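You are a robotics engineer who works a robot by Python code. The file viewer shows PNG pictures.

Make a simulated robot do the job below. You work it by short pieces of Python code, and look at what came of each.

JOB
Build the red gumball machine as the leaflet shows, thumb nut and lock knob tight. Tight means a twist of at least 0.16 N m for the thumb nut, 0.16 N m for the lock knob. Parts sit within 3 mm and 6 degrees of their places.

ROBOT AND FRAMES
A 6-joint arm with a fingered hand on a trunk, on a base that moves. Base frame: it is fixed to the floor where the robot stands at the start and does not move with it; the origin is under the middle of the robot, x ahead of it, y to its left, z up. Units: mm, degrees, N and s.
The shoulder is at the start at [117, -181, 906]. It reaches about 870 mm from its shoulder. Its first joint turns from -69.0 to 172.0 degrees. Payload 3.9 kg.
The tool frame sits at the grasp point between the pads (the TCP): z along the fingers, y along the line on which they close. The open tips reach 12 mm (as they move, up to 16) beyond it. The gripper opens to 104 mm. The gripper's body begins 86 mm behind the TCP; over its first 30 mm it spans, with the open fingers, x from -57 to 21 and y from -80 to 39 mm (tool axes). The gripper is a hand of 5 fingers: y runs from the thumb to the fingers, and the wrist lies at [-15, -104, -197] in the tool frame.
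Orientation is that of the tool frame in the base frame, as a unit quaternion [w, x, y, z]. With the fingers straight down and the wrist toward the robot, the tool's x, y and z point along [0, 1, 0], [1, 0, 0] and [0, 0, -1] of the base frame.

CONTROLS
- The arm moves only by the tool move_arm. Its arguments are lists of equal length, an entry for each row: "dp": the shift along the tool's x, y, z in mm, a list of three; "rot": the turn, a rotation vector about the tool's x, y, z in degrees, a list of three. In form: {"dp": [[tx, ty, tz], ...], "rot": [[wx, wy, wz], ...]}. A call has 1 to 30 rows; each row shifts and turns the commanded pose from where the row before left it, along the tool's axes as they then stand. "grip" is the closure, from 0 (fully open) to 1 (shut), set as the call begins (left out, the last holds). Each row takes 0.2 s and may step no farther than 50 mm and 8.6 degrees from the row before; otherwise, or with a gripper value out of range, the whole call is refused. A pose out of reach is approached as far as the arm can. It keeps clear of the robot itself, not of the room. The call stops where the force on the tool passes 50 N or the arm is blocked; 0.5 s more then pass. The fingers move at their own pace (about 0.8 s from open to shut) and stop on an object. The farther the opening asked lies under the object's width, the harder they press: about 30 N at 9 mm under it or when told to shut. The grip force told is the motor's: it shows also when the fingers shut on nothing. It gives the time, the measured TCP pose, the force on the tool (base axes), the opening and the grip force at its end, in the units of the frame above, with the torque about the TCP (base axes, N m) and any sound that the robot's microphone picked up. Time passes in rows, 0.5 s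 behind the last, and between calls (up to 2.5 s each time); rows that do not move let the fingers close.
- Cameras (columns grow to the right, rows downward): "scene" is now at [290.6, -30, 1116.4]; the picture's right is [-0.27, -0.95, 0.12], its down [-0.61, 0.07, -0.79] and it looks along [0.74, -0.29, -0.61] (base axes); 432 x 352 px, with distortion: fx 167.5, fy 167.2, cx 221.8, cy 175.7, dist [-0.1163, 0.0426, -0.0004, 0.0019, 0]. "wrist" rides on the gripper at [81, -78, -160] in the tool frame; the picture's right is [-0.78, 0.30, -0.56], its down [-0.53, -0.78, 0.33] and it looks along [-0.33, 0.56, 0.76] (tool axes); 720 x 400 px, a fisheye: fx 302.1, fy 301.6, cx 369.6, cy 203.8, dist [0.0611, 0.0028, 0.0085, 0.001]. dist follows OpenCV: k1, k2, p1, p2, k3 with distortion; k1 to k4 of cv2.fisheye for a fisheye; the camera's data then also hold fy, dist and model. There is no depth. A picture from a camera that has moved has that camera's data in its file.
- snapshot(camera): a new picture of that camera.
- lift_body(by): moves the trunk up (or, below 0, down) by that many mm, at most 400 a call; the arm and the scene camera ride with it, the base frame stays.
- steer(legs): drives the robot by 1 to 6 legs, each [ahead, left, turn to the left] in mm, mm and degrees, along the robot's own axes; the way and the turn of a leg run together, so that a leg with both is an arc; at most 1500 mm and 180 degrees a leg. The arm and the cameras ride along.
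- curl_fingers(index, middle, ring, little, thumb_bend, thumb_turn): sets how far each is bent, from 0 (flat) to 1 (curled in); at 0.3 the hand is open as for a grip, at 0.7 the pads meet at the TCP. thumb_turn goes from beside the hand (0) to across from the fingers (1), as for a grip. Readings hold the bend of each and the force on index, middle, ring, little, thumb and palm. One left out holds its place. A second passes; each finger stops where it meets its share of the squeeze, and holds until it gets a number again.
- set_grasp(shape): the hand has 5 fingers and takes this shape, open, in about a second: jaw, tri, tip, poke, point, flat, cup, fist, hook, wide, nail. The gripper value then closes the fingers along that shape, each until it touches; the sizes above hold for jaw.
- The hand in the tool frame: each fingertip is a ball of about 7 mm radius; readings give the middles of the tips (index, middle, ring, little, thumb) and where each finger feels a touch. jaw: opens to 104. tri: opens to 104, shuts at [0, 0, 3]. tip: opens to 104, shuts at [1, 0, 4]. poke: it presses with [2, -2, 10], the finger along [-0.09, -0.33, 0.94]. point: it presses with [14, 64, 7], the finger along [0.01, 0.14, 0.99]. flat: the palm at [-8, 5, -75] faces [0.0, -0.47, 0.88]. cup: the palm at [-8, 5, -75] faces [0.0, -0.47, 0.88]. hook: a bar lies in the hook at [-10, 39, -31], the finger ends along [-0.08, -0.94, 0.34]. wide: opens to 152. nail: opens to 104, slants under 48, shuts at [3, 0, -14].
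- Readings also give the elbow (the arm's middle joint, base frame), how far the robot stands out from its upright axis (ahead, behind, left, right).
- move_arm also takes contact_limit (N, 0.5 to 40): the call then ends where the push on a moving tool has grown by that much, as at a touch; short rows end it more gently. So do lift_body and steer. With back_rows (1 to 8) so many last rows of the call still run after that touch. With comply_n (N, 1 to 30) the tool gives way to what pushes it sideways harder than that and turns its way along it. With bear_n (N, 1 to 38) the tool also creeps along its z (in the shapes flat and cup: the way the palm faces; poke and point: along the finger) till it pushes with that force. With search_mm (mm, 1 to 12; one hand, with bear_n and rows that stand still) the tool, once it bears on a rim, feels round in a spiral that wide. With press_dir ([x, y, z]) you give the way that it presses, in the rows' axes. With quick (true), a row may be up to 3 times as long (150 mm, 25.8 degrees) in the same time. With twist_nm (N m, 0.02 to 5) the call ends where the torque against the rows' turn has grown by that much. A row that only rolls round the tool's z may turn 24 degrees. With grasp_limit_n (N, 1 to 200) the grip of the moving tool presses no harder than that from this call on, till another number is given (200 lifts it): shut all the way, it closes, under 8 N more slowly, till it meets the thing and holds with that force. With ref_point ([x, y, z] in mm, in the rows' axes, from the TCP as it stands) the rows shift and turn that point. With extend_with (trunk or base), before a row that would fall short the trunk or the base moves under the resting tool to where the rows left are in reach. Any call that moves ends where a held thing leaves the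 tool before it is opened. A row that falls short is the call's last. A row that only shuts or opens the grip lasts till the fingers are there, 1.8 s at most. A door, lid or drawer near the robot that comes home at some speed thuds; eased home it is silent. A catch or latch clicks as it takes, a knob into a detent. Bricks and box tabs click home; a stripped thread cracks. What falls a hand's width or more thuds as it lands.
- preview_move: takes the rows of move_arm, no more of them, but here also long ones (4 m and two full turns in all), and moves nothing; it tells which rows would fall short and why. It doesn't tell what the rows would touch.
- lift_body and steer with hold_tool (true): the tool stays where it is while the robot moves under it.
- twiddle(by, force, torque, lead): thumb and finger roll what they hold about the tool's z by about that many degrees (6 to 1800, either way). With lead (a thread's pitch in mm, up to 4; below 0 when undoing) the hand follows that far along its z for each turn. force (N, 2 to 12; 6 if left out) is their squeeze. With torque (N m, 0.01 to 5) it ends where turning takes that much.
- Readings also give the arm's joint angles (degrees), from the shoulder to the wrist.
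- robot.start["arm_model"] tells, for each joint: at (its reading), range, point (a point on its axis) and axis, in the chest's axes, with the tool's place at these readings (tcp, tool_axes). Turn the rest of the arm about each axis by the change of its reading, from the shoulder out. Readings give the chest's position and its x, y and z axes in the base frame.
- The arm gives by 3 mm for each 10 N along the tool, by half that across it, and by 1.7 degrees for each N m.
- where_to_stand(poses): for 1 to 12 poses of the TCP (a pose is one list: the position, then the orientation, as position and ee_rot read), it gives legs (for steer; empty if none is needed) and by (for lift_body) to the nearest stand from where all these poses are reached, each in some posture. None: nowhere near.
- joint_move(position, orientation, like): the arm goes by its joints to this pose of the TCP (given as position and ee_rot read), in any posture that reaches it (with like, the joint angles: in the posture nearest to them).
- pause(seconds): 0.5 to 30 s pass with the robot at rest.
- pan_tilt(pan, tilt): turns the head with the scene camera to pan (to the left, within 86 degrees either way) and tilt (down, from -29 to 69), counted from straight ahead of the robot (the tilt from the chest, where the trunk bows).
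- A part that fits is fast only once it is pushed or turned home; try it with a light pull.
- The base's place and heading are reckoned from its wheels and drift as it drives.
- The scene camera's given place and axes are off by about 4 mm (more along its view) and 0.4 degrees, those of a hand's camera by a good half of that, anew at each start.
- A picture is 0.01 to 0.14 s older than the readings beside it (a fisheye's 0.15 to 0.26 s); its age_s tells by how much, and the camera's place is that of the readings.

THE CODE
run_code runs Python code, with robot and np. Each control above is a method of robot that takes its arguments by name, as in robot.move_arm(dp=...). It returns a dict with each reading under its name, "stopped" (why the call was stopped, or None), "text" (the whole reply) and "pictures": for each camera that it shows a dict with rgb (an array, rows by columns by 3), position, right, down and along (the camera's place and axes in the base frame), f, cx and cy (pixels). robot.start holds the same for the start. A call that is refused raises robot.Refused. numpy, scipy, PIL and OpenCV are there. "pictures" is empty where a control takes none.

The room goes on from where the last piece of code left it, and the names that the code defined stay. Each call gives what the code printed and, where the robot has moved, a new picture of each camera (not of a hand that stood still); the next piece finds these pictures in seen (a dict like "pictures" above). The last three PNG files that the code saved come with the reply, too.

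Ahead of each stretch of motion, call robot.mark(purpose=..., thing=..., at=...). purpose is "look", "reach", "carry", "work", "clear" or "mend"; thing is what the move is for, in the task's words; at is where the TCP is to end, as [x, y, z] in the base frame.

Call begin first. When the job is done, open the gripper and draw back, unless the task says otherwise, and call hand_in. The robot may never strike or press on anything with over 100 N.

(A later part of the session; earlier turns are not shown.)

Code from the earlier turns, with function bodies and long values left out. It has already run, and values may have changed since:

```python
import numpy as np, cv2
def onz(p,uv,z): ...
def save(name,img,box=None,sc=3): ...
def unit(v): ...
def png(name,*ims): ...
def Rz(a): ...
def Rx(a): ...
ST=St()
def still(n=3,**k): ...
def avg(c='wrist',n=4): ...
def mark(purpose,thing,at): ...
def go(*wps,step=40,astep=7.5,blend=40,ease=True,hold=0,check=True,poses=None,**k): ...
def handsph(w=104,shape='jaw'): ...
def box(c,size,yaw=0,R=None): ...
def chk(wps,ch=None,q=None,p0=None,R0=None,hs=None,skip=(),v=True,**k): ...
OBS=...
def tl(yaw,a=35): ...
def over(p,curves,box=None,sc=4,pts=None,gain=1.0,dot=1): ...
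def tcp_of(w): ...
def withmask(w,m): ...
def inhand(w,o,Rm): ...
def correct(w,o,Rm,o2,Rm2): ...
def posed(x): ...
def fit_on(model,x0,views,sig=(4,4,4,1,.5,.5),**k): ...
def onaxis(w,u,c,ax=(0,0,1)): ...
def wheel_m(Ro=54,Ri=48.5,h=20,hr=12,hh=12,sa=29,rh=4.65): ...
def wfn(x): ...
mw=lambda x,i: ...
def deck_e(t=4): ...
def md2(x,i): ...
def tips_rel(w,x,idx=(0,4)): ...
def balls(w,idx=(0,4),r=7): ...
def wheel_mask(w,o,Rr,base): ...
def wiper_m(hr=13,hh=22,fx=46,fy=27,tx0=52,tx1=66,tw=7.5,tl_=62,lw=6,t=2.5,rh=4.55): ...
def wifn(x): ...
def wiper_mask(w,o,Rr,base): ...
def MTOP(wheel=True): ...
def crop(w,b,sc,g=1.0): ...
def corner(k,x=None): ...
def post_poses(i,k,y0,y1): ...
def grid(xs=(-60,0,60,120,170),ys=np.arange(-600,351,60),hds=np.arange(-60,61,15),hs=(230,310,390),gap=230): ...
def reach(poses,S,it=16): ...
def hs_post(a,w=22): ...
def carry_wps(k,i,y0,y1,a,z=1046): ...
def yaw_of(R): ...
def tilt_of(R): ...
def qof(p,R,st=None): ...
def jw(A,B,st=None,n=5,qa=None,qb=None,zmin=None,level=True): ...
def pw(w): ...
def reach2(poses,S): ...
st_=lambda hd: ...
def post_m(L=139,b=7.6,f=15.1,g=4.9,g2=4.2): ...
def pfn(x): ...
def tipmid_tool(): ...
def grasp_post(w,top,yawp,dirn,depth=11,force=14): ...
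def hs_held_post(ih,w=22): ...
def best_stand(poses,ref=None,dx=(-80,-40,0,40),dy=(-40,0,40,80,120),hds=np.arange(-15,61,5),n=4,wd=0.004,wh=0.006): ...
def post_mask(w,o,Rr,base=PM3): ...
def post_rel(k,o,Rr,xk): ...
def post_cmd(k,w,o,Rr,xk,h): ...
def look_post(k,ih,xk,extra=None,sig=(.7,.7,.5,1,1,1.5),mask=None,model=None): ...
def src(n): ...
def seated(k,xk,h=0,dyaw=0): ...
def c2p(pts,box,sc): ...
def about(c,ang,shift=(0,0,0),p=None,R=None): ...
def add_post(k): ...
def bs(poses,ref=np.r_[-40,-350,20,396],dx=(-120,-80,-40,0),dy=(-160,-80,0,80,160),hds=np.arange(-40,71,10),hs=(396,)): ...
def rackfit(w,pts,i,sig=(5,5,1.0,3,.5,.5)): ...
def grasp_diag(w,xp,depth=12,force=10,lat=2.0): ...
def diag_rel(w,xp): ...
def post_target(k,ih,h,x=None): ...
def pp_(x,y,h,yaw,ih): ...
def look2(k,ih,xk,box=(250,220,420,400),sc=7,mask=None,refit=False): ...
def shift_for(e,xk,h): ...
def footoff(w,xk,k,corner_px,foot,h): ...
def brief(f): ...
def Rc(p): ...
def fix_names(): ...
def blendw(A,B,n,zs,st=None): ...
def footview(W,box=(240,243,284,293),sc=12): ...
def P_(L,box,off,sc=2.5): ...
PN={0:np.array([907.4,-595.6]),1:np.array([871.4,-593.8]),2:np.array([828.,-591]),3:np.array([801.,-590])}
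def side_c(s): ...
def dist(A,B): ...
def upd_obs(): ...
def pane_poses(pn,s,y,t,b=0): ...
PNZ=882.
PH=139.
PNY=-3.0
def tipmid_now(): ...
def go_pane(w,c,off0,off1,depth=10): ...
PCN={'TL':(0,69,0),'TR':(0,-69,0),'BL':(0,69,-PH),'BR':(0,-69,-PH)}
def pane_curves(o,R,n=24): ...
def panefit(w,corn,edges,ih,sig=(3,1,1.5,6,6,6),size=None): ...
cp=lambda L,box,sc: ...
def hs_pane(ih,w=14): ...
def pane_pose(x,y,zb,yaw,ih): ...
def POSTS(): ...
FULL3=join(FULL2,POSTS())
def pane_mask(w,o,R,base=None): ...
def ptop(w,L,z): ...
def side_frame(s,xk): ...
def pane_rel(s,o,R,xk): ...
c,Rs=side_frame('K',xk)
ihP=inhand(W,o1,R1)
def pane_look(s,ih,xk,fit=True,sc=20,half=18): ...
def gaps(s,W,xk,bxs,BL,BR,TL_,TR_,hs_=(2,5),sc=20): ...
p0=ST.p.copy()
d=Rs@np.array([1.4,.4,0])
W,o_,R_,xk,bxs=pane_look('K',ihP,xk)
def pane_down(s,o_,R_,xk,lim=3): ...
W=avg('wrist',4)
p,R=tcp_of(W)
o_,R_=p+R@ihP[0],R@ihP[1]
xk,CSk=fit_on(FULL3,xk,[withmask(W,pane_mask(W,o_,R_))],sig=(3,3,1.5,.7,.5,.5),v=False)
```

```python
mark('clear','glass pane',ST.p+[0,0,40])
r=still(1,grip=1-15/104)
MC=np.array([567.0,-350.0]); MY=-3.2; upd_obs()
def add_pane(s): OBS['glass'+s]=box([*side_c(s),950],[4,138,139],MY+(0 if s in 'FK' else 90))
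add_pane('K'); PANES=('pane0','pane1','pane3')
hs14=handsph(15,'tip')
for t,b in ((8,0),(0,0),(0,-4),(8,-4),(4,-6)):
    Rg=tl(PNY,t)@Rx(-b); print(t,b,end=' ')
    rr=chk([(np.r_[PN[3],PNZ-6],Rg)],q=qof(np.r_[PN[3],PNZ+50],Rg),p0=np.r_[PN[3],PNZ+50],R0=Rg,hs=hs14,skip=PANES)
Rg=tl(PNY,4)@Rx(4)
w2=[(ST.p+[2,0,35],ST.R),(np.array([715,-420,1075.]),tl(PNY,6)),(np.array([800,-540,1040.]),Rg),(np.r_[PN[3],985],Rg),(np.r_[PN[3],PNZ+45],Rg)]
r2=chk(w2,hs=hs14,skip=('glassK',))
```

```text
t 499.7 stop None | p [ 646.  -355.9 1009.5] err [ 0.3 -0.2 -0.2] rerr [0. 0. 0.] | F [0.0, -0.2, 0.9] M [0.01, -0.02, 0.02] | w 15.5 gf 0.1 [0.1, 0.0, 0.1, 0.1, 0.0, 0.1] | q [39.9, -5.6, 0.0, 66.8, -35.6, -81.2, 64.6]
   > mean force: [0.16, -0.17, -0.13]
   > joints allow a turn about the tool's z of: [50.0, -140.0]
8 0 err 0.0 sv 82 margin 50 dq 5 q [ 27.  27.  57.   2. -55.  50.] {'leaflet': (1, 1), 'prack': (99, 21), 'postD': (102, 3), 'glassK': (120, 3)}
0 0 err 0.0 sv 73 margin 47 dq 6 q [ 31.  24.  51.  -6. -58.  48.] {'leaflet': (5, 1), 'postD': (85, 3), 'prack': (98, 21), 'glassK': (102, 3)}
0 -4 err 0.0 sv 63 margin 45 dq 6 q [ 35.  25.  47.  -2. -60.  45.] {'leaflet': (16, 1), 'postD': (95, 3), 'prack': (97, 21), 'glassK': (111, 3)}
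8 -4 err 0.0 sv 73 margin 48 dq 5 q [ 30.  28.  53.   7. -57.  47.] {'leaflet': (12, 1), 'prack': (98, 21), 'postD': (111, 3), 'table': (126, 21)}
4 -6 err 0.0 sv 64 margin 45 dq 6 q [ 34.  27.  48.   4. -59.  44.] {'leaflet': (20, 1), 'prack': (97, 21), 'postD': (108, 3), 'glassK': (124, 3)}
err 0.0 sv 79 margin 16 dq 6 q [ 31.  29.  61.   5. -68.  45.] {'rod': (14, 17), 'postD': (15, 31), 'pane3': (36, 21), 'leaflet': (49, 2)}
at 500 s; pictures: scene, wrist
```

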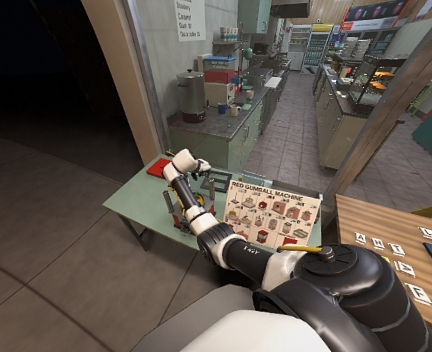

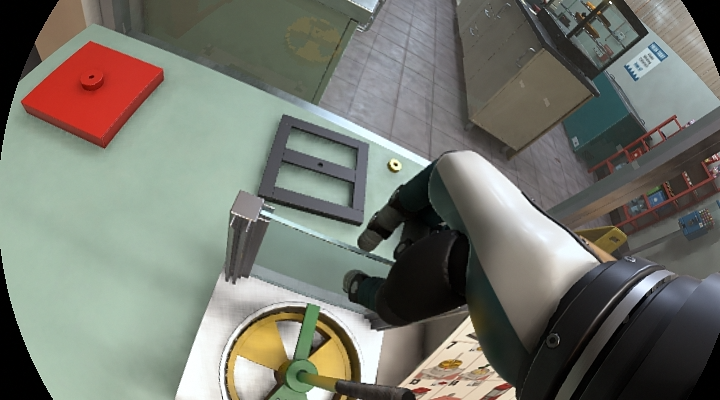

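```python
Rg=tl(PNY-2,4)@Rx(5)
w2=[(ST.p+[2,0,35],ST.R),(np.array([715,-420,1075.]),tl(PNY,6)),(np.array([800,-540,1040.]),Rg),(np.r_[PN[3],985],Rg),(np.r_[PN[3],PNZ+40],Rg)]
r=go((ST.p+[1,0,16],ST.R),step=8,ease=False)
mark('reach','glass pane',np.r_[PN[3],PNZ-6])
r=go(*w2,step=35,blend=25)
W=avg('wrist',4); WP3=W
png('a.png',over(W,pane_curves(np.r_[PN[3],PNZ],Rz(PNY)),(200,130,480,400),4.5))
```

```text
t 500.6 stop None | p [ 644.6 -357.6 1025.3] err [-2.1 -1.9 -0.4] rerr [-0.   -0.01  0.16] | F [-0.3, -0.2, -0.3] M [-0.03, -0.02, -0.03] | w 15.5 gf 0.1 [0.1, 0.1, 0.1, 0.0, 0.0, 0.0] | q [40.9, -5.6, 0.0, 68.1, -35.4, -83.1, 63.3]
   > joints allow a turn about the tool's z of: [60.0, -150.0]
t 504.4 stop None | p [ 799.4 -594.4  919.5] err [-3.56  0.68 -2.5 ] rerr [ 0.08 -0.04 -0.13] | F [0.4, -0.4, -0.1] M [0.02, 0.05, 0.01] | w 15.5 gf 0.1 [0.1, 0.1, 0.1, 0.0, 0.1, 0.1] | q [31.5, 28.0, 0.0, 59.8, 3.7, -68.4, 47.5]
   > joints allow a turn about the tool's z of: [40.0, -70.0]
box (200, 130, 480, 400) sc 4.5
at 504 s; pictures: scene, wrist, a.png
```

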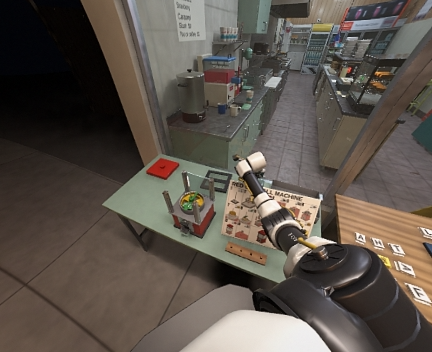

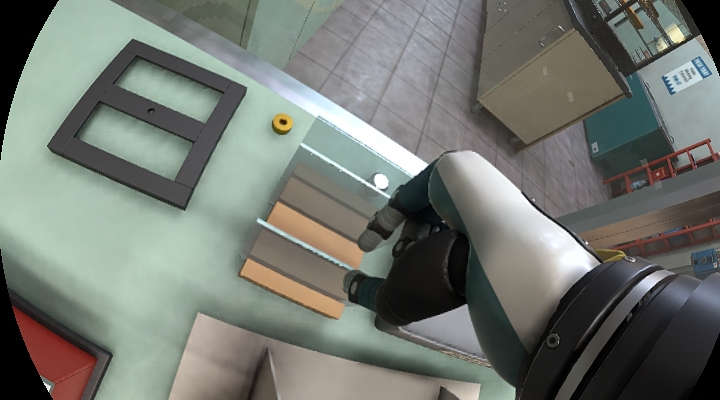

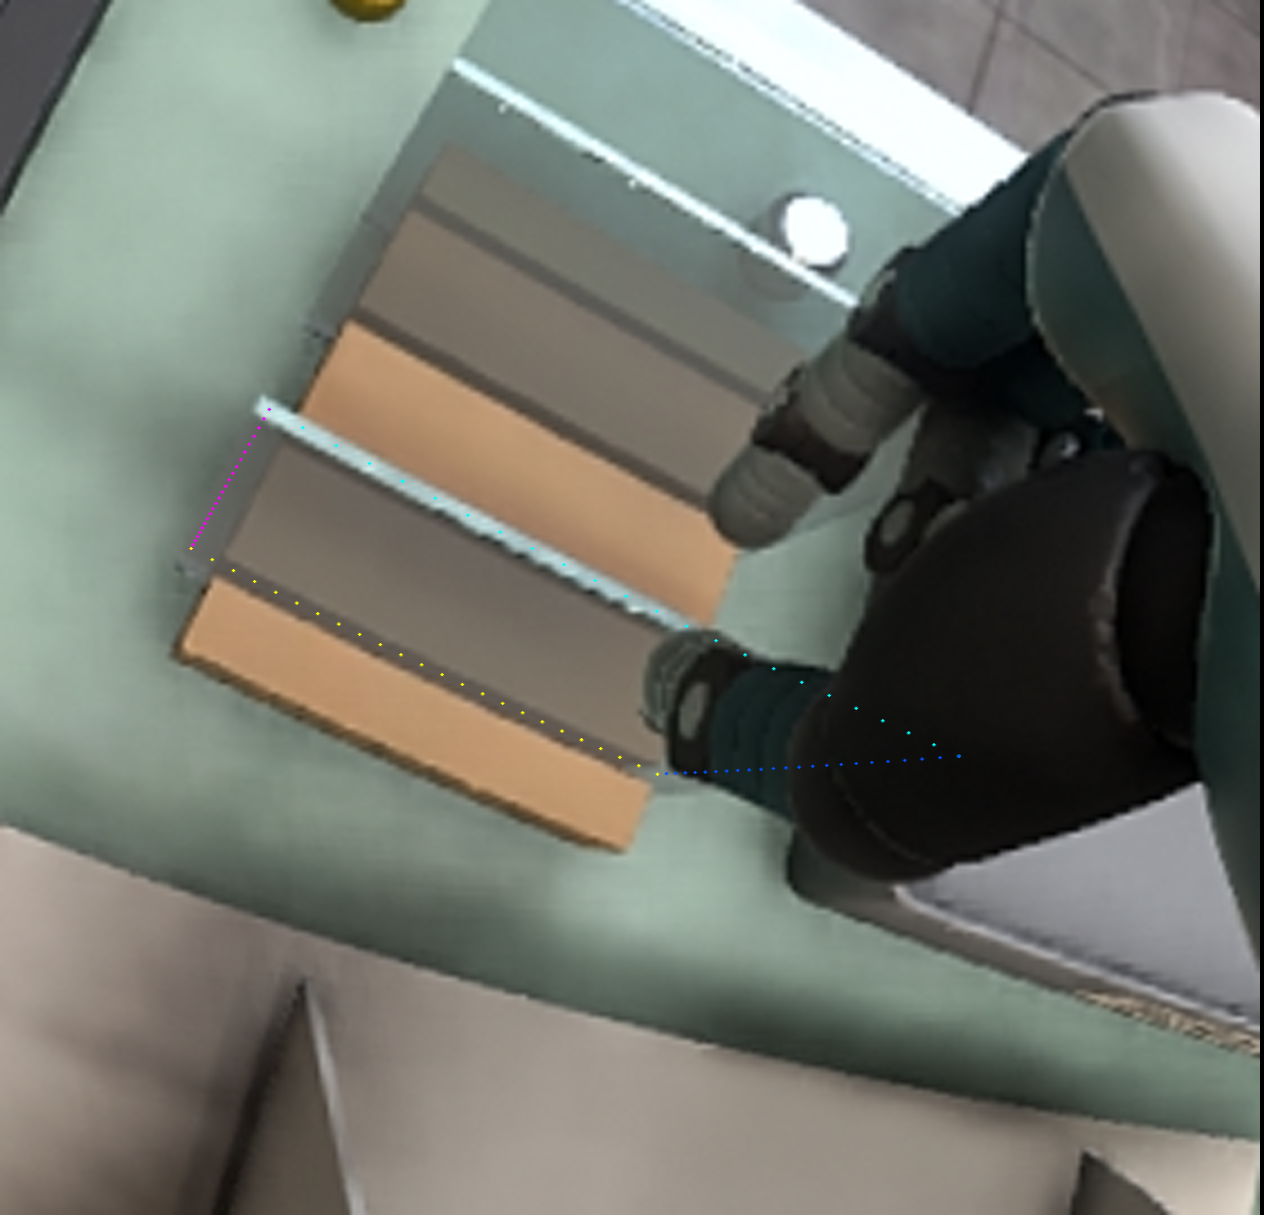

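```python
def pane_centre(w,left,mid,box=(200,130),sc=4.5):
    a,b=[np.ravel(onz(w,uv,PNZ)) for uv in cp([left,mid],box,sc)]; d=unit(b-a); print('yaw',np.degrees(np.arctan2(d[0],-d[1])).round(1)); return (a+d*69)[:2]
c3=pane_centre(W,(257,404),(680,622)); print(c3)
W=go_pane(W,c3,0,0,depth=9.5)
png('a.png',over(W,pane_curves(np.r_[c3,PNZ],Rz(PNY)),(200,130,480,400),4.5))
S=avg('scene',3); save('b.png',S['rgb'],(215,135,305,215),10)
```

```text
yaw -2.8
[ 803.13 -593.07]
move [  3.86   1.25 -34.8 ]
t 506.6 stop None | p [ 804.1 -594.6  878. ] err [-2.71 -0.77  0.3 ] rerr [ 0.09  0.13 -0.05] | F [-0.3, -0.2, -0.6] M [-0.02, 0.02, -0.02] | w 15.5 gf 0.0 [0.0, 0.1, 0.0, 0.0, 0.1, 0.1] | q [34.0, 26.0, 0.0, 48.4, 1.5, -59.3, 47.3]
   > joints allow a turn about the tool's z of: [30.0, -60.0]
box (200, 130, 480, 400) sc 4.5
at 507 s; pictures: scene, wrist, a.png, b.png
```

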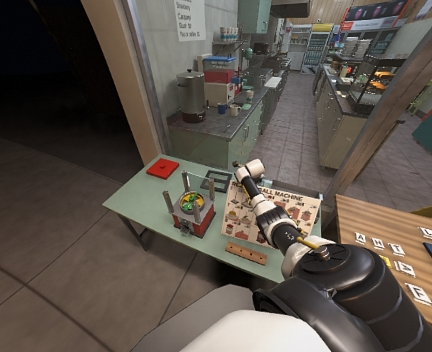

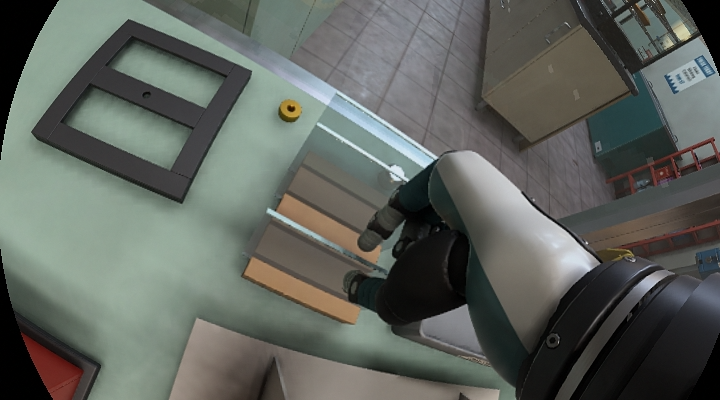

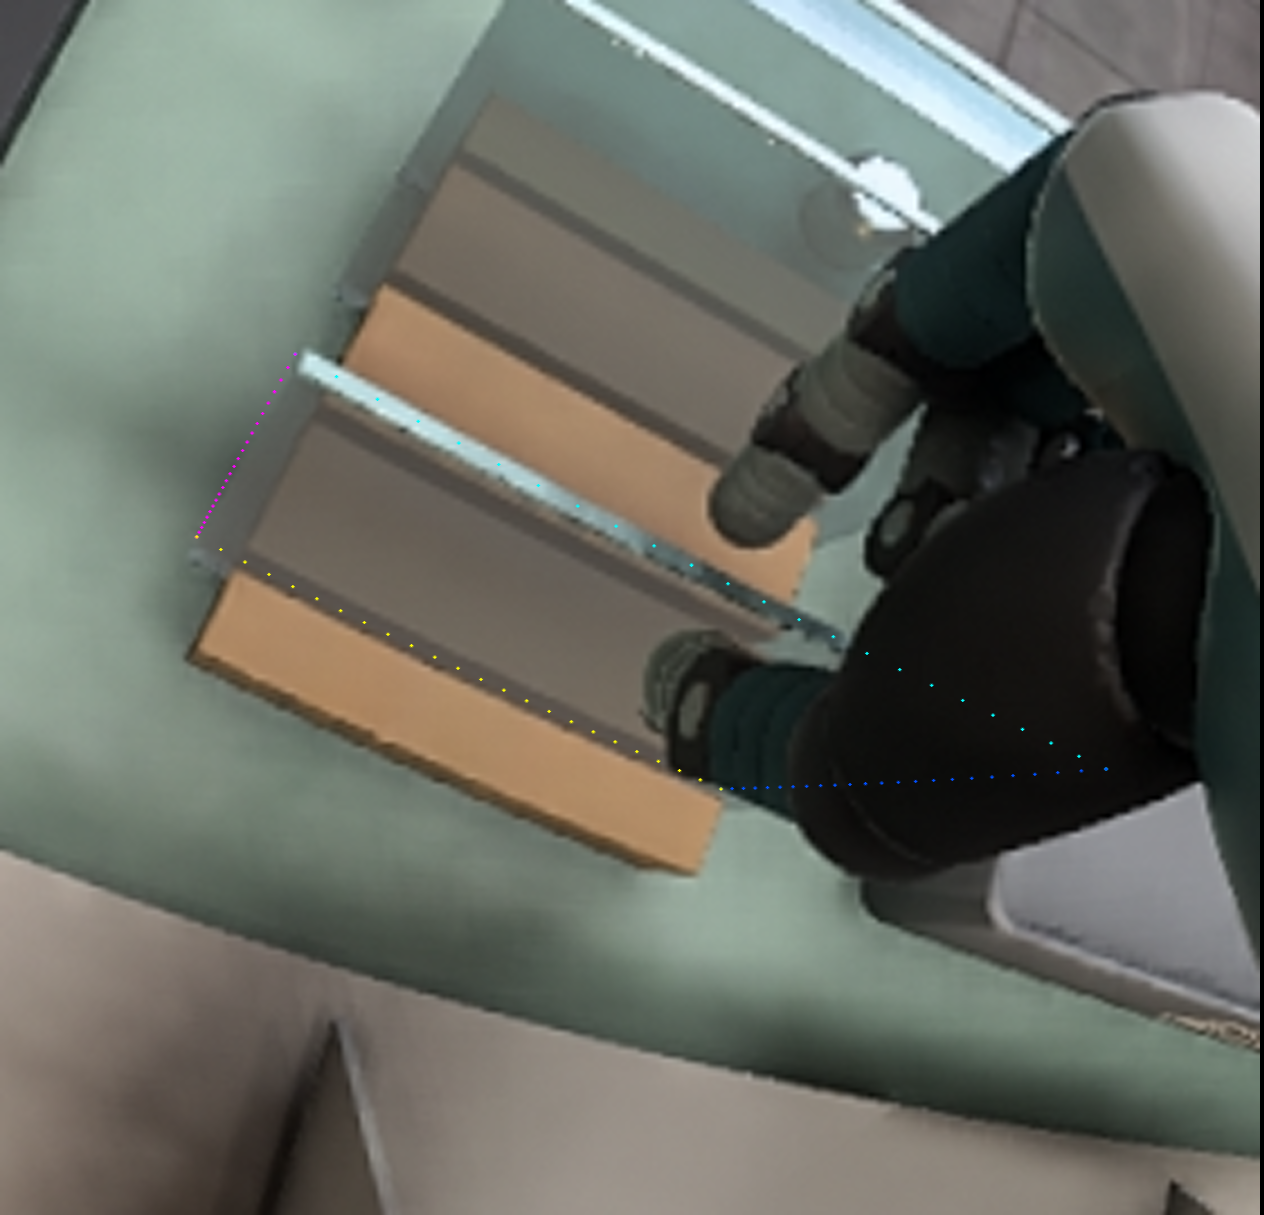

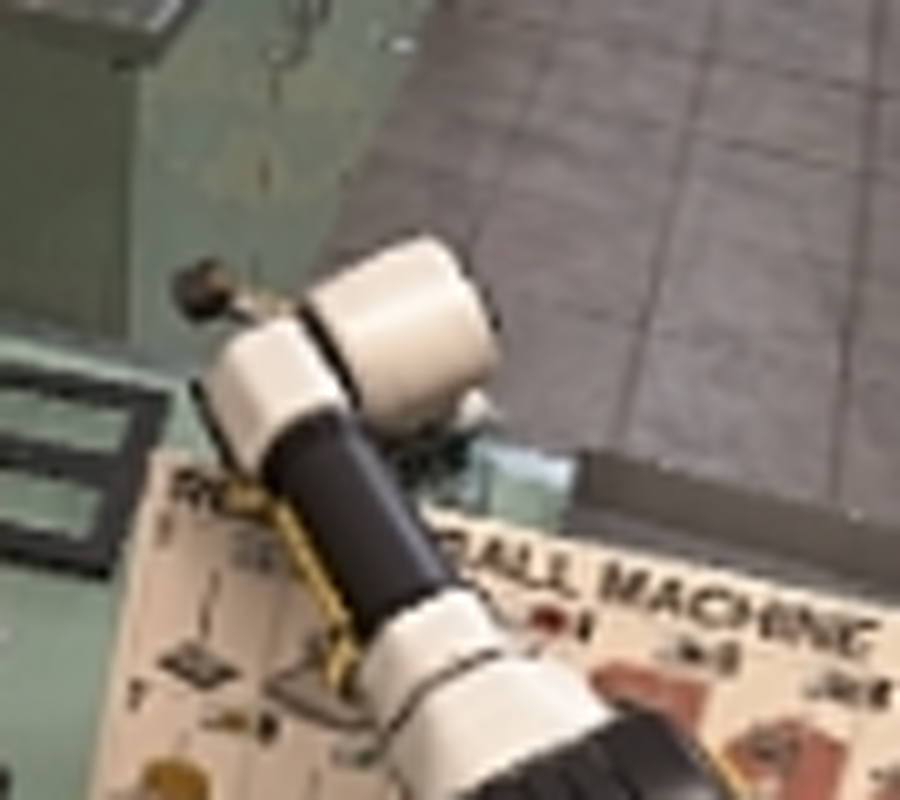

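```python
def pinch_off(w,c):
    p,R=tcp_of(w); m=p+R@np.array([.4,-1,3.6]); e=(m-np.r_[c,PNZ])@Rz(PNY); print('pinch rel (normal,left,z)',e); return e
c3=pane_centre(W,(299,361),(830,638)); e=pinch_off(W,c3)
if abs(e[1])>1.5: go((ST.p-Rz(PNY)@[0,e[1],0],ST.R),step=2); W=avg('wrist',2)
p,R=tcp_of(W); ihN=(R.T@(np.r_[c3,PNZ]-p),R.T@Rz(PNY))
r=still(1,grip=1,grasp_limit_n=15); r=still(1)
assert r['finger_force']>7
mark('carry','glass pane',np.r_[side_c('L'),1012])
r=go((ST.p+[0,0,45],ST.R),step=7,contact_limit=6,hold=2)
W=avg('wrist',4); p,R=tcp_of(W)
png('a.png',over(W,pane_curves(p+R@ihN[0],R@ihN[1]),(200,130,480,400),4.5))
```

```text
yaw -2.9
pinch rel (normal,left,z) [ 1.6   0.7  -8.26]
t 508.2 stop None | p [ 804.2 -594.9  878. ] err [-2.61 -1.07  0.3 ] rerr [ 0.08 -0.04 -0.13] | F [0.8, -0.5, -0.1] M [-0.01, 0.0, -0.01] | w 0.0 gf 15.2 [13.6, 0.0, 0.0, 0.1, 13.3, 0.0] | q [33.9, 26.0, 0.0, 48.5, 1.4, -59.3, 47.4]
   > mean force: [0.08, 0.1, 0.08]
   > touch: [[0.8, 1.3, 4.2], -, -, -, [0.0, -1.1, 2.8]]
   > joints allow a turn about the tool's z of: [30.0, -60.0]
t 508.5 stop None | p [ 804.1 -594.8  878. ] err [-2.71 -0.97  0.3 ] rerr [ 0.08 -0.04 -0.13] | F [-0.6, -0.8, 0.4] M [-0.02, -0.04, -0.04] | w 0.0 gf 14.8 [13.5, 0.0, 0.0, 0.0, 13.4, 0.1] | q [33.9, 26.0, 0.0, 48.5, 1.4, -59.3, 47.4]
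   > mean force: [0.19, -0.11, -0.01]
   > touch: [[1.0, 1.1, 3.6], -, -, -, [0.0, -2.2, 2.4]]
   > joints allow a turn about the tool's z of: [30.0, -60.0]
t 511.0 stop None | p [ 804.2 -593.2  922.5] err [-2.61  0.63 -0.2 ] rerr [ 0.08 -0.03 -0.05] | F [0.5, 0.0, -1.2] M [-0.01, 0.04, 0.03] | w 0.0 gf 14.7 [13.4, 0.1, 0.0, 0.0, 13.5, 0.0] | q [32.7, 28.0, 0.0, 58.2, 3.6, -68.0, 46.9]
   > mean force: [-0.07, -0.22, -0.47]
   > touch: [[0.5, 0.7, 3.5], -, -, -, [0.4, -2.6, 3.2]]
   > joints allow a turn about the tool's z of: [40.0, -70.0]
box (200, 130, 480, 400) sc 4.5
at 511 s; pictures: scene, wrist, a.png
```

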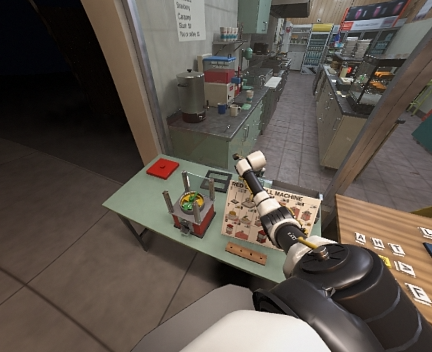

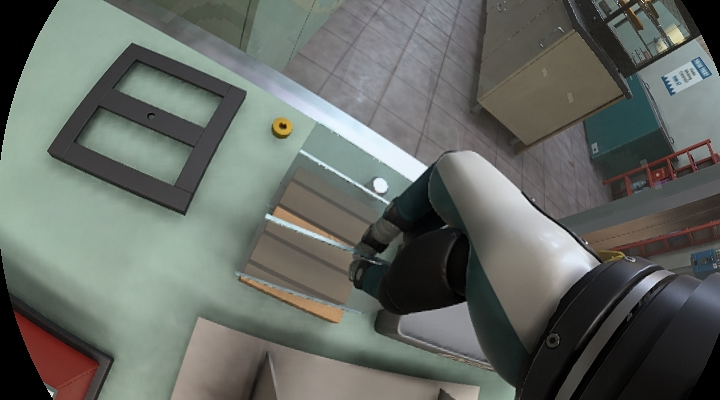

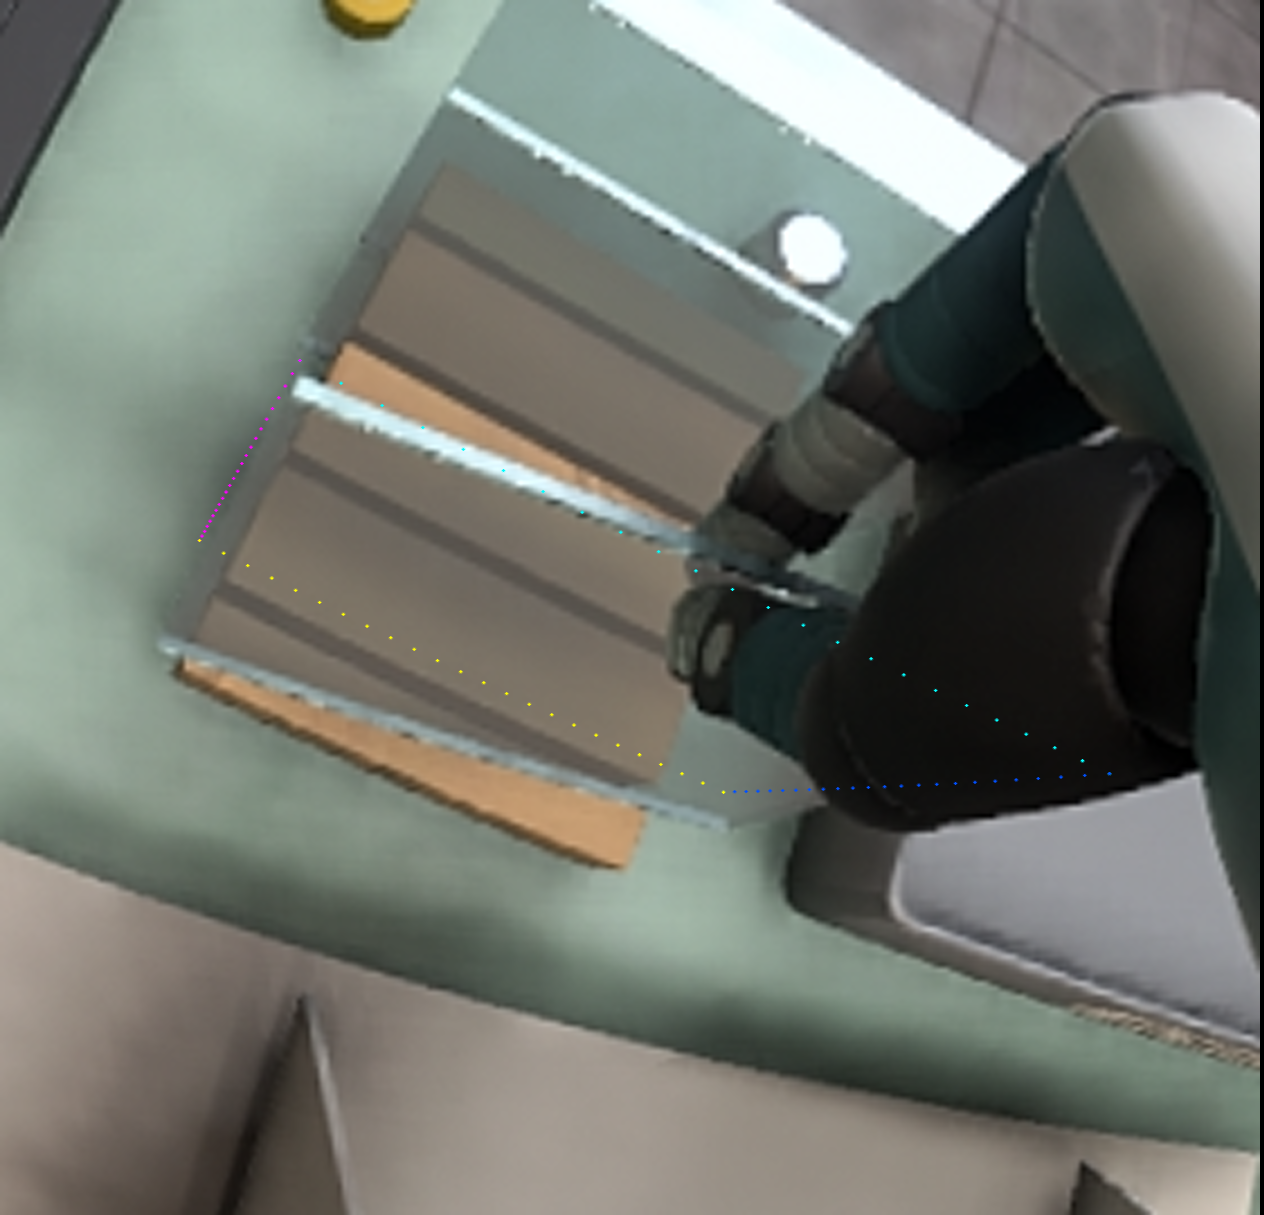

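```python
B4=((200,130),4.5)
o1,R1=panefit(W,c2p({'TL':(294,385),'BL':(161,646),'BR':(730,828)},*B4),{('TL','TR'):cp([(580,500),(850,603)],*B4)},ihN,sig=(3,1.5,1.5,8,8,8))
ihP=inhand(W,o1,R1); print(ihP); hs=hs_pane(ihP); OBS.pop('pane3',None); PANES=('pane0','pane1')
cL=side_c('L')
wps=[pane_pose(806,-590,905,MY+3,ihP),pane_pose(785,-470,1015,MY+15,ihP),pane_pose(700,-330,1042,MY+50,ihP),pane_pose(625,-268,1042,MY+80,ihP),pane_pose(*cL,1034,MY+90,ihP)]; pw(wps)
r2=chk(wps,hs=hs)
r3=chk([(wps[-1][0]-[0,0,155],wps[-1][1])],q=r2['q'],p0=wps[-1][0],R0=wps[-1][1],hs=hs14)
print(tilt_of(wps[-1][1]))
```

```text
pane x [-0.27  2.46  2.44 -0.07  8.57  6.61  0.    0.  ] res 1.1 at [ 805.9 -594.6  929.3] [-0.15  8.5   3.43]
(array([ 0.24,  0.17, -7.54]), array([[ 0.14,  0.99,  0.1 ],
       [ 0.99, -0.14,  0.06],
       [ 0.07,  0.09, -0.99]]))
[((806, -589, 1036), -8), ((785, -469, 1146), 3), ((699, -329, 1173), 38), ((624, -267, 1173), 68), ((570, -272, 1165), 78)]
err 0.0 sv 74 margin 18 dq 7 q [ 57.  -0.  76.  21. -97. -15.] {'postC': (13, 38), 'postA': (13, 74), 'glassK': (18, 38), 'prack': (23, 74)}
err 0.0 sv 93 margin 18 dq 5 q [ 44.  -0.  69.  21. -79. -22.] {'rod': (12, 17), 'postC': (20, 31), 'glassK': (28, 31), 'postA': (55, 21)}
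5.723297083501483
at 511 s; pictures: none, as the robot has not moved
```

```python
r=go((ST.p+[0,0,40],ST.R),*wps,step=32,astep=6,hold=3)
W,o_,R_,xk,bxs=pane_look('L',ihP,xk)
```

```text
t 516.6 stop None | p [ 569.9 -271.1 1167.6] err [-0.99  0.94  2.12] rerr [ 0.37 -0.21 -0.19] | F [0.3, 0.0, -0.4] M [-0.02, -0.02, 0.02] | w 0.0 gf 14.8 [13.7, 0.0, 0.1, 0.1, 13.6, 0.0] | q [56.6, -0.3, 0.0, 76.5, 21.1, -96.4, -15.2]
   > mean force: [-0.01, 0.16, -0.94]
   > touch: [[1.2, 1.0, 4.1], -, -, -, [0.6, -2.5, 3.8]]
   > joints allow a turn about the tool's z of: [120.0, -50.0]
[ 565.67 -349.77  878.12  176.87   -0.12    0.16]
BL box 217 255 predicted at [387. 371.]
BR box 343 295 predicted at [375. 386.]
box (220, 170, 460, 400) sc 5
{'BL': [1.0, 69.6, 15.5], 'BR': [0.3, -68.4, 15.5]} angles [-0.01 -0.52 -0.27]
at 517 s; pictures: scene, wrist, b.png, a.png
```

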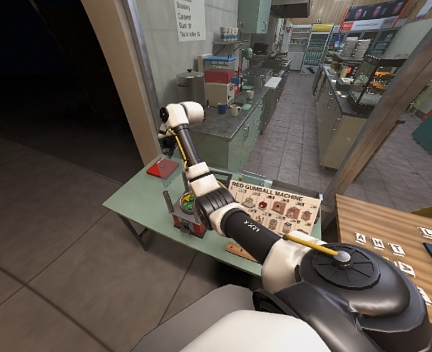

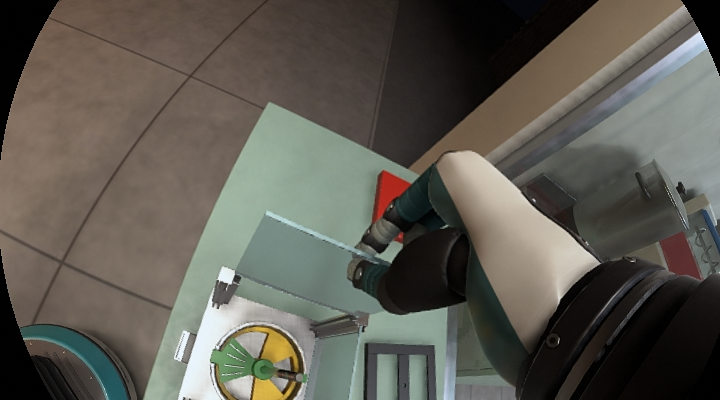

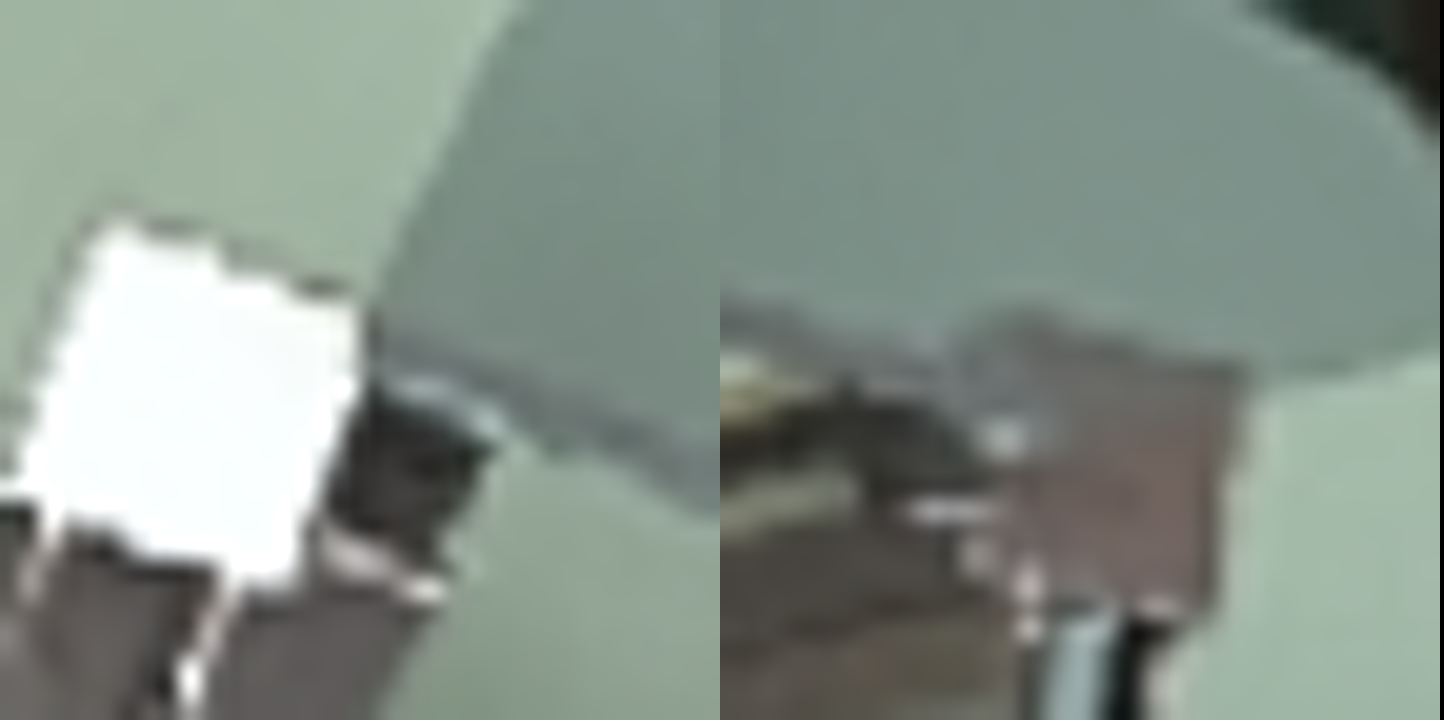

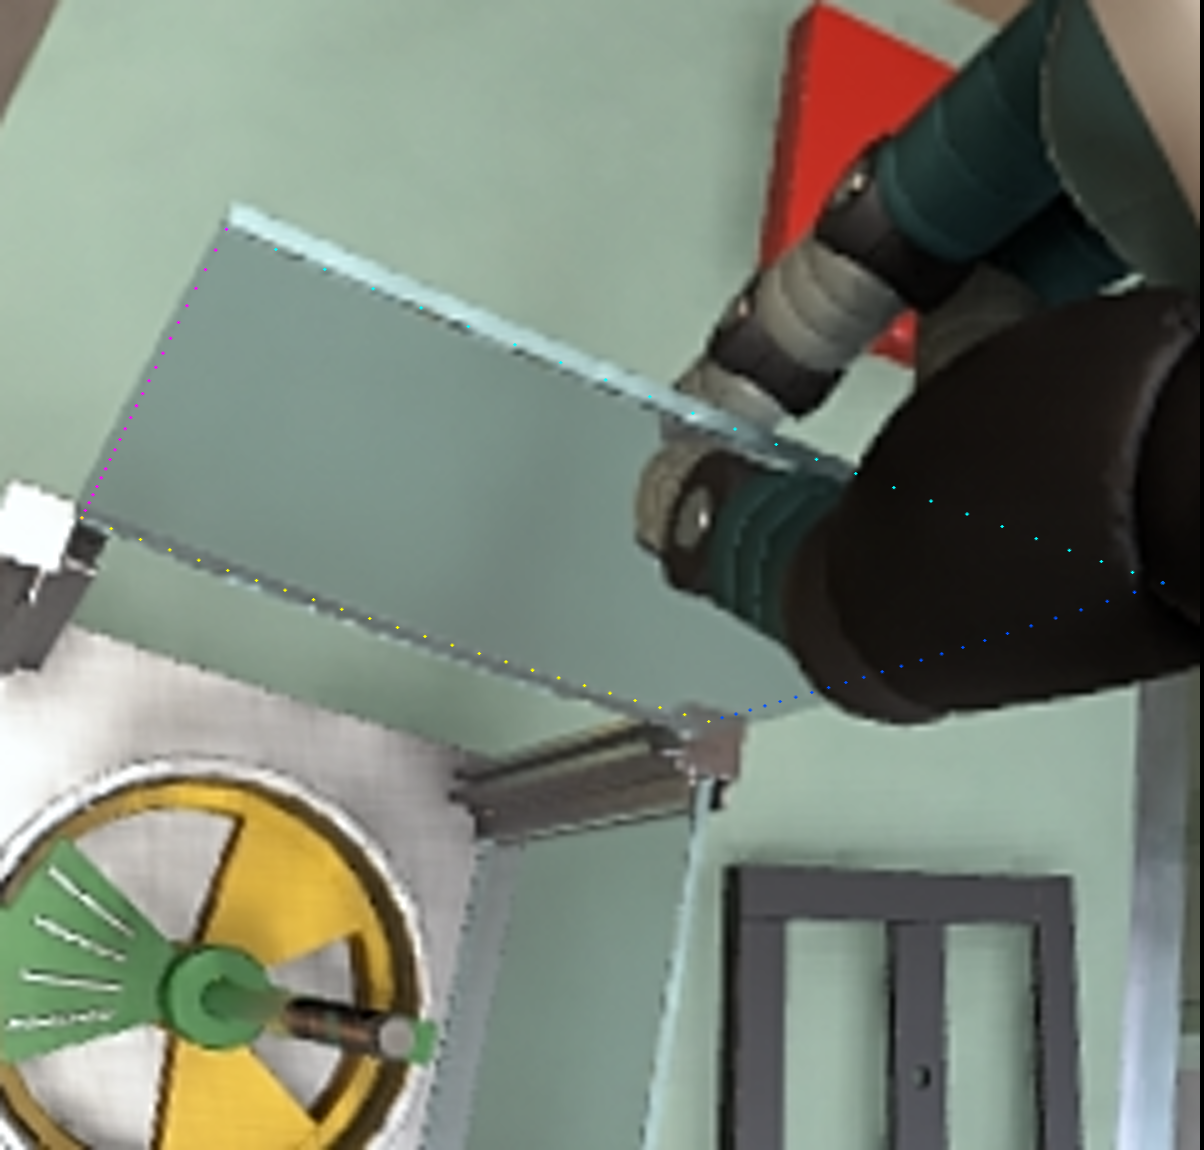

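```python
def pane_fix(s,W,ih,xk,bxs,TLp,BL,BR,TL_,TR_,tops=(),sc=20,sig=(1,1,.7,4,4,4)):
    off=36*sc; f=lambda L,i:cp([(u-(off if i else 0),v) for u,v in L],bxs[i],sc)
    corn={'TL':cp([TLp],(220,170),5)[0],'BL':f([BL],0)[0],'BR':f([BR],1)[0]}
    o,R=panefit(W,corn,{('TL','TR'):cp(tops,(220,170),5)} if len(tops) else {},ih,sig=sig)
    c,Rs=side_frame(s,xk); z=1020.
    tL=ptop(W,f(TL_,0),z); tR=ptop(W,f(TR_,1),z); span=np.linalg.norm(tL-tR)
    cam=np.array(W['position']); k=155.5/span; tL=cam+(tL-cam)*k; tR=cam+(tR-cam)*k
    bl=(o+R@np.array(PCN['BL'],float)-tL)@Rs; br=(o+R@np.array(PCN['BR'],float)-tR)@Rs
    print('span %.1f top z %.1f | BL off %.1f gap %.1f h %.1f | BR off %.1f gap %.1f h %.1f'%(span,tL[2],bl[0],-bl[1]-7.5,bl[2],br[0],br[1]-7.5,br[2]))
    pane_rel(s,o,R,xk)
    return o,R,Rs,(bl+br)/2,np.degrees((bl[0]-br[0])/138)
o1,R1,Rs,e,dy=pane_fix('L',W,ihP,xk,bxs,(230,212),(362,352),(1078,430),[(105,212),(365,310),(290,595),(10,495)],[(1015,305),(1255,370),(1215,620),(985,560)],tops=[(640,390),(850,468)])
print(e,dy)
```

```text
pane x [ 0.37  0.15  0.35 -0.58  0.34 -1.14  0.    0.  ] res 1.6 at [ 569.8 -271.9 1173.1] [ 0.43  0.21 85.45]
span 155.2 top z 1019.5 | BL off 1.2 gap -0.3 h 15.1 | BR off -2.3 gap 2.9 h 14.0
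{'BL': [1.2, 70.6, 16.2], 'BR': [-2.2, -67.4, 15.5]} angles [ 0.29  0.08 -1.42]
[-0.54  1.58 14.59] 1.4723747755138625
at 517 s; pictures: none, as the robot has not moved
```

```python
ihP=inhand(W,o1,R1)
def pane_trim(W,o1,R1,Rs,e,dy,h):
    b=o1-R1[:,2]*PH; R2=Rz(dy)@R1; b2=b+Rs@(np.array([0,0,h])-e)
    return correct(W,o1,R1,b2+R2[:,2]*PH,R2)
r=go(pane_trim(W,o1,R1,Rs,e,dy,4.5),step=4,hold=2)
W,o_,R_,xk,bxs=pane_look('L',ihP,xk)
```

```text
t 517.9 stop None | p [ 571.2 -272.4 1155.2] err [-1.25 -0.81 -0.18] rerr [ 0.32 -0.01 -0.49] | F [-0.1, 0.3, -0.9] M [0.01, -0.04, 0.0] | w 0.0 gf 14.7 [13.6, 0.0, 0.0, 0.0, 13.6, 0.0] | q [55.7, 0.1, 0.0, 76.1, 22.2, -95.6, -16.6]
   > mean force: [0.2, 0.35, -1.08]
   > touch: [[1.5, 1.0, 3.7], -, -, -, [0.8, -2.0, 2.8]]
   > joints allow a turn about the tool's z of: [120.0, -50.0]
[ 567.33 -349.99  878.79  176.96   -0.14    0.22]
BL box 217 254 predicted at [370. 377.]
BR box 342 297 predicted at [370. 387.]
box (220, 170, 460, 400) sc 5
{'BL': [-0.5, 70.1, 4.9], 'BR': [-1.3, -67.9, 4.1]} angles [ 0.32  0.06 -0.34]
at 518 s; pictures: scene, wrist, b.png, a.png
```

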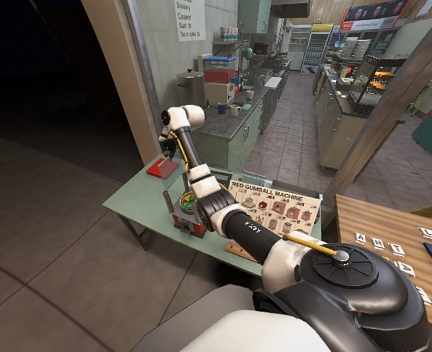

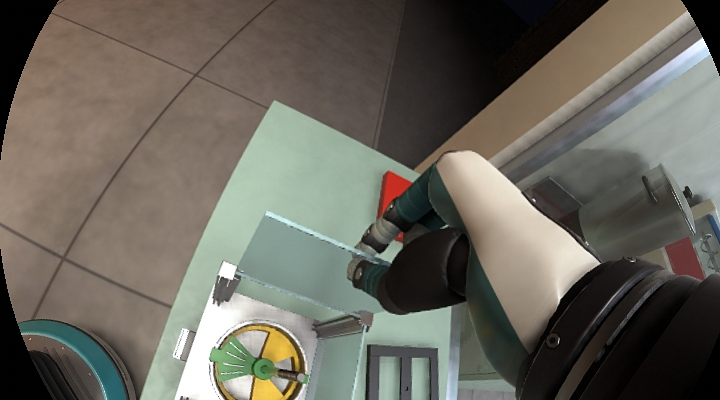

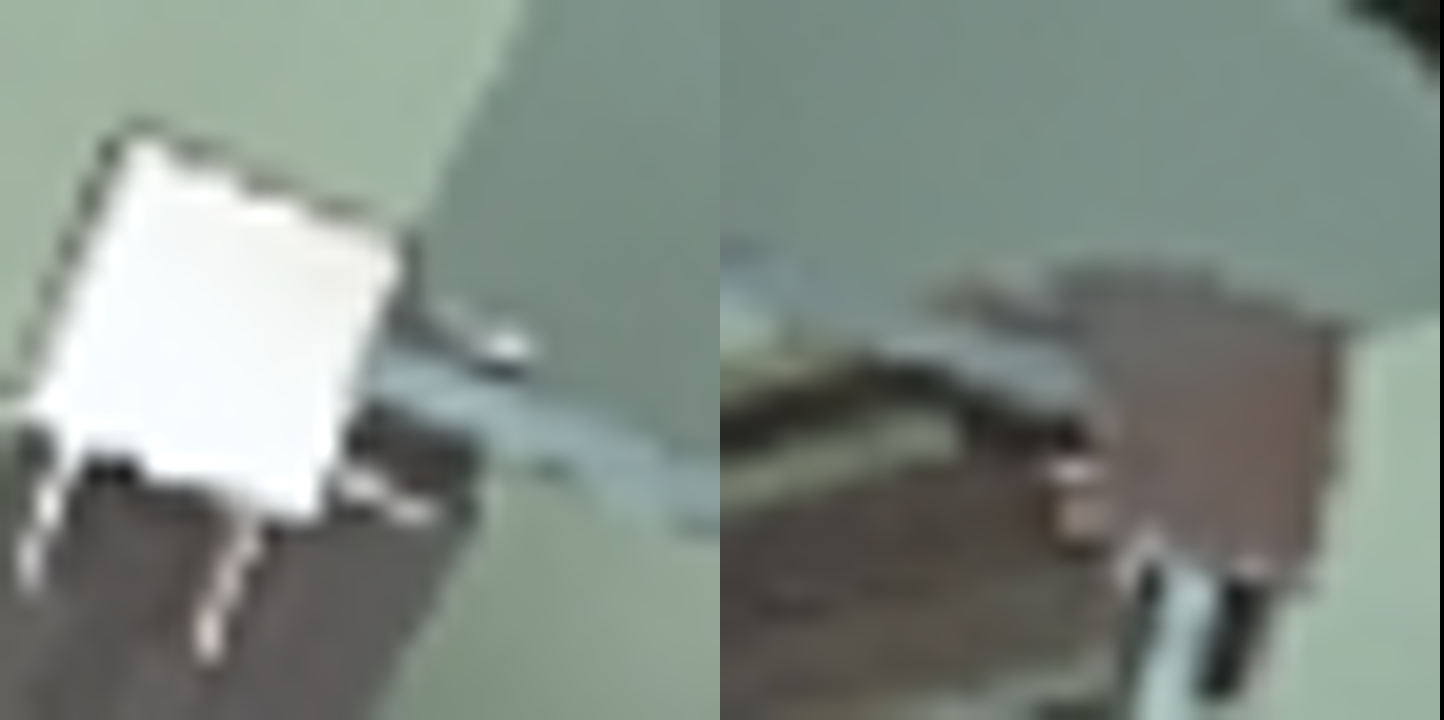

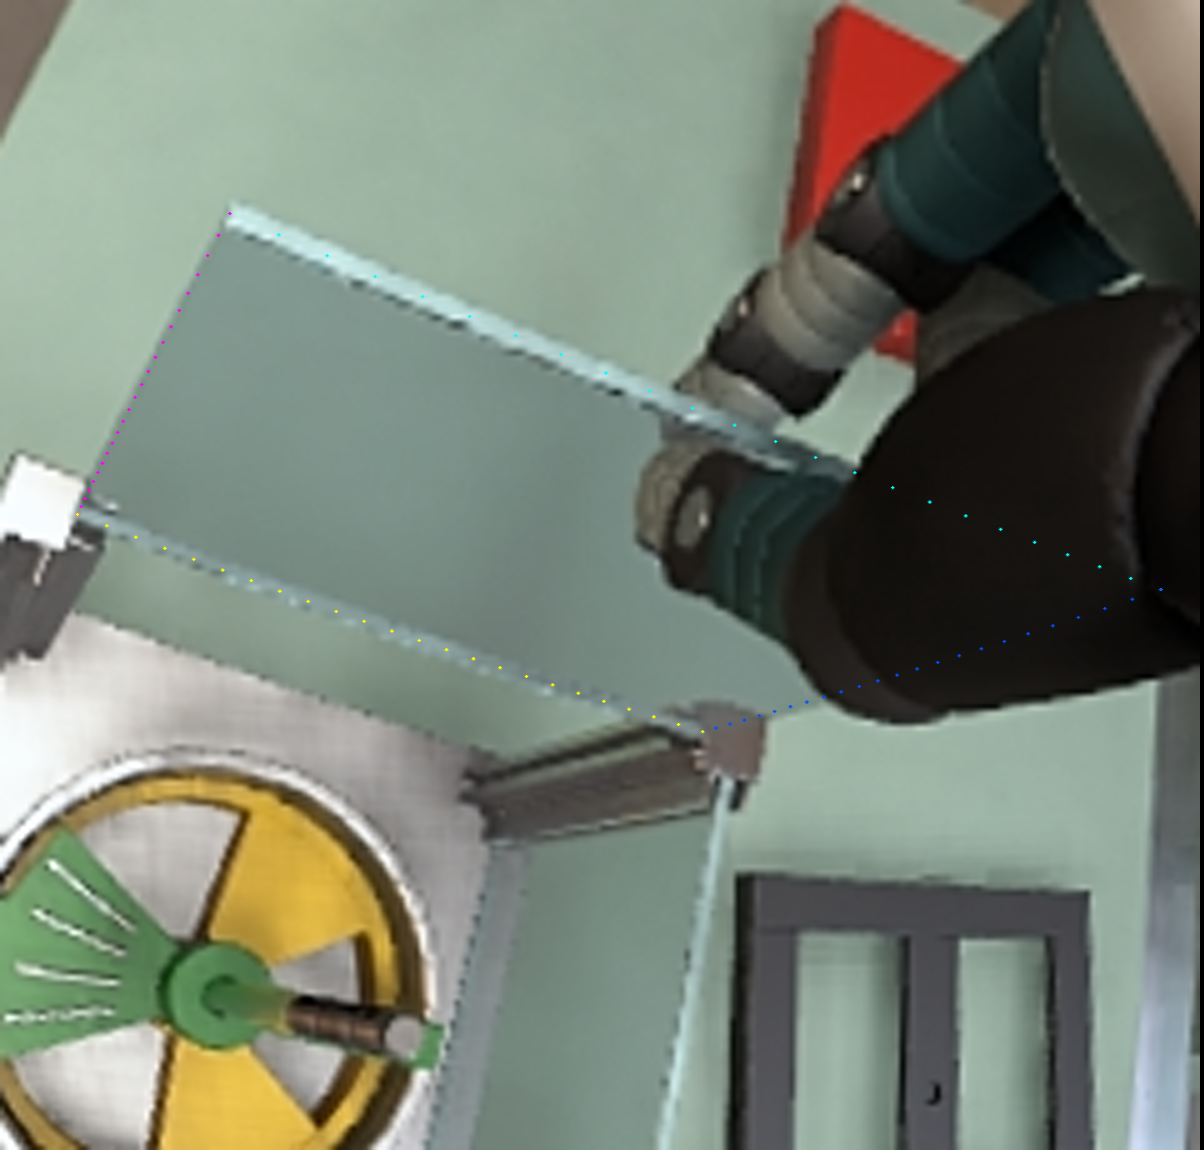

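```python
o1,R1,Rs,e,dy=pane_fix('L',W,ihP,xk,bxs,(230,212),(366,375),(1092,392),[(130,128),(412,238),(315,525),(20,420)],[(1095,255),(1350,325),(1305,590),(1050,520)],tops=[(640,390),(850,468)])
ihP=inhand(W,o1,R1); p0=ST.p.copy(); d=-Rs@np.r_[e[:2],0]; print(d)
r=go((p0+d+[0,0,-1.0],ST.R),(p0+d+[0,0,-24],ST.R),step=3,blend=.4,contact_limit=2)
print(ST.p-p0)
W,o_,R_,xk,bxs=pane_look('L',ihP,xk)
```

```text
pane x [ 0.02 -0.06  0.1  -0.04  0.01 -0.02  0.    0.  ] res 1.6 at [ 572.2 -272.5 1162.4] [ 0.54  0.25 86.61]
span 153.9 top z 1017.0 | BL off -1.6 gap 0.0 h 7.2 | BR off -1.5 gap 2.5 h 5.8
{'BL': [-0.6, 70.1, 5.0], 'BR': [-1.5, -67.8, 4.2]} angles [ 0.33  0.1  -0.35]
[ 1.3   1.51 -0.01]
t 520.2 stop None | p [ 571.5 -269.7 1132.4] err [-2.25  0.37  1.02] rerr [ 0.44 -0.02 -0.5 ] | F [0.1, -0.2, -0.4] M [0.0, -0.02, 0.0] | w 0.0 gf 15.6 [13.6, 0.1, 0.0, 0.0, 13.6, 0.1] | q [53.7, 0.1, 0.0, 75.2, 22.1, -93.0, -17.6]
   > touch: [[0.5, 1.2, 3.8], -, -, -, [0.8, -1.8, 2.9]]
   > joints allow a turn about the tool's z of: [120.0, -50.0]
[  1.3    1.51 -24.01]
[ 567.54 -349.84  879.52  176.94   -0.18    0.27]
BL box 216 254 predicted at [388. 378.]
BR box 342 297 predicted at [370. 389.]
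box (220, 170, 460, 400) sc 5
{'BL': [0.3, 69.6, -17.0], 'BR': [-0.4, -68.3, -17.7]} angles [ 0.3   0.09 -0.33]
at 520 s; pictures: scene, wrist, b.png, a.png
```

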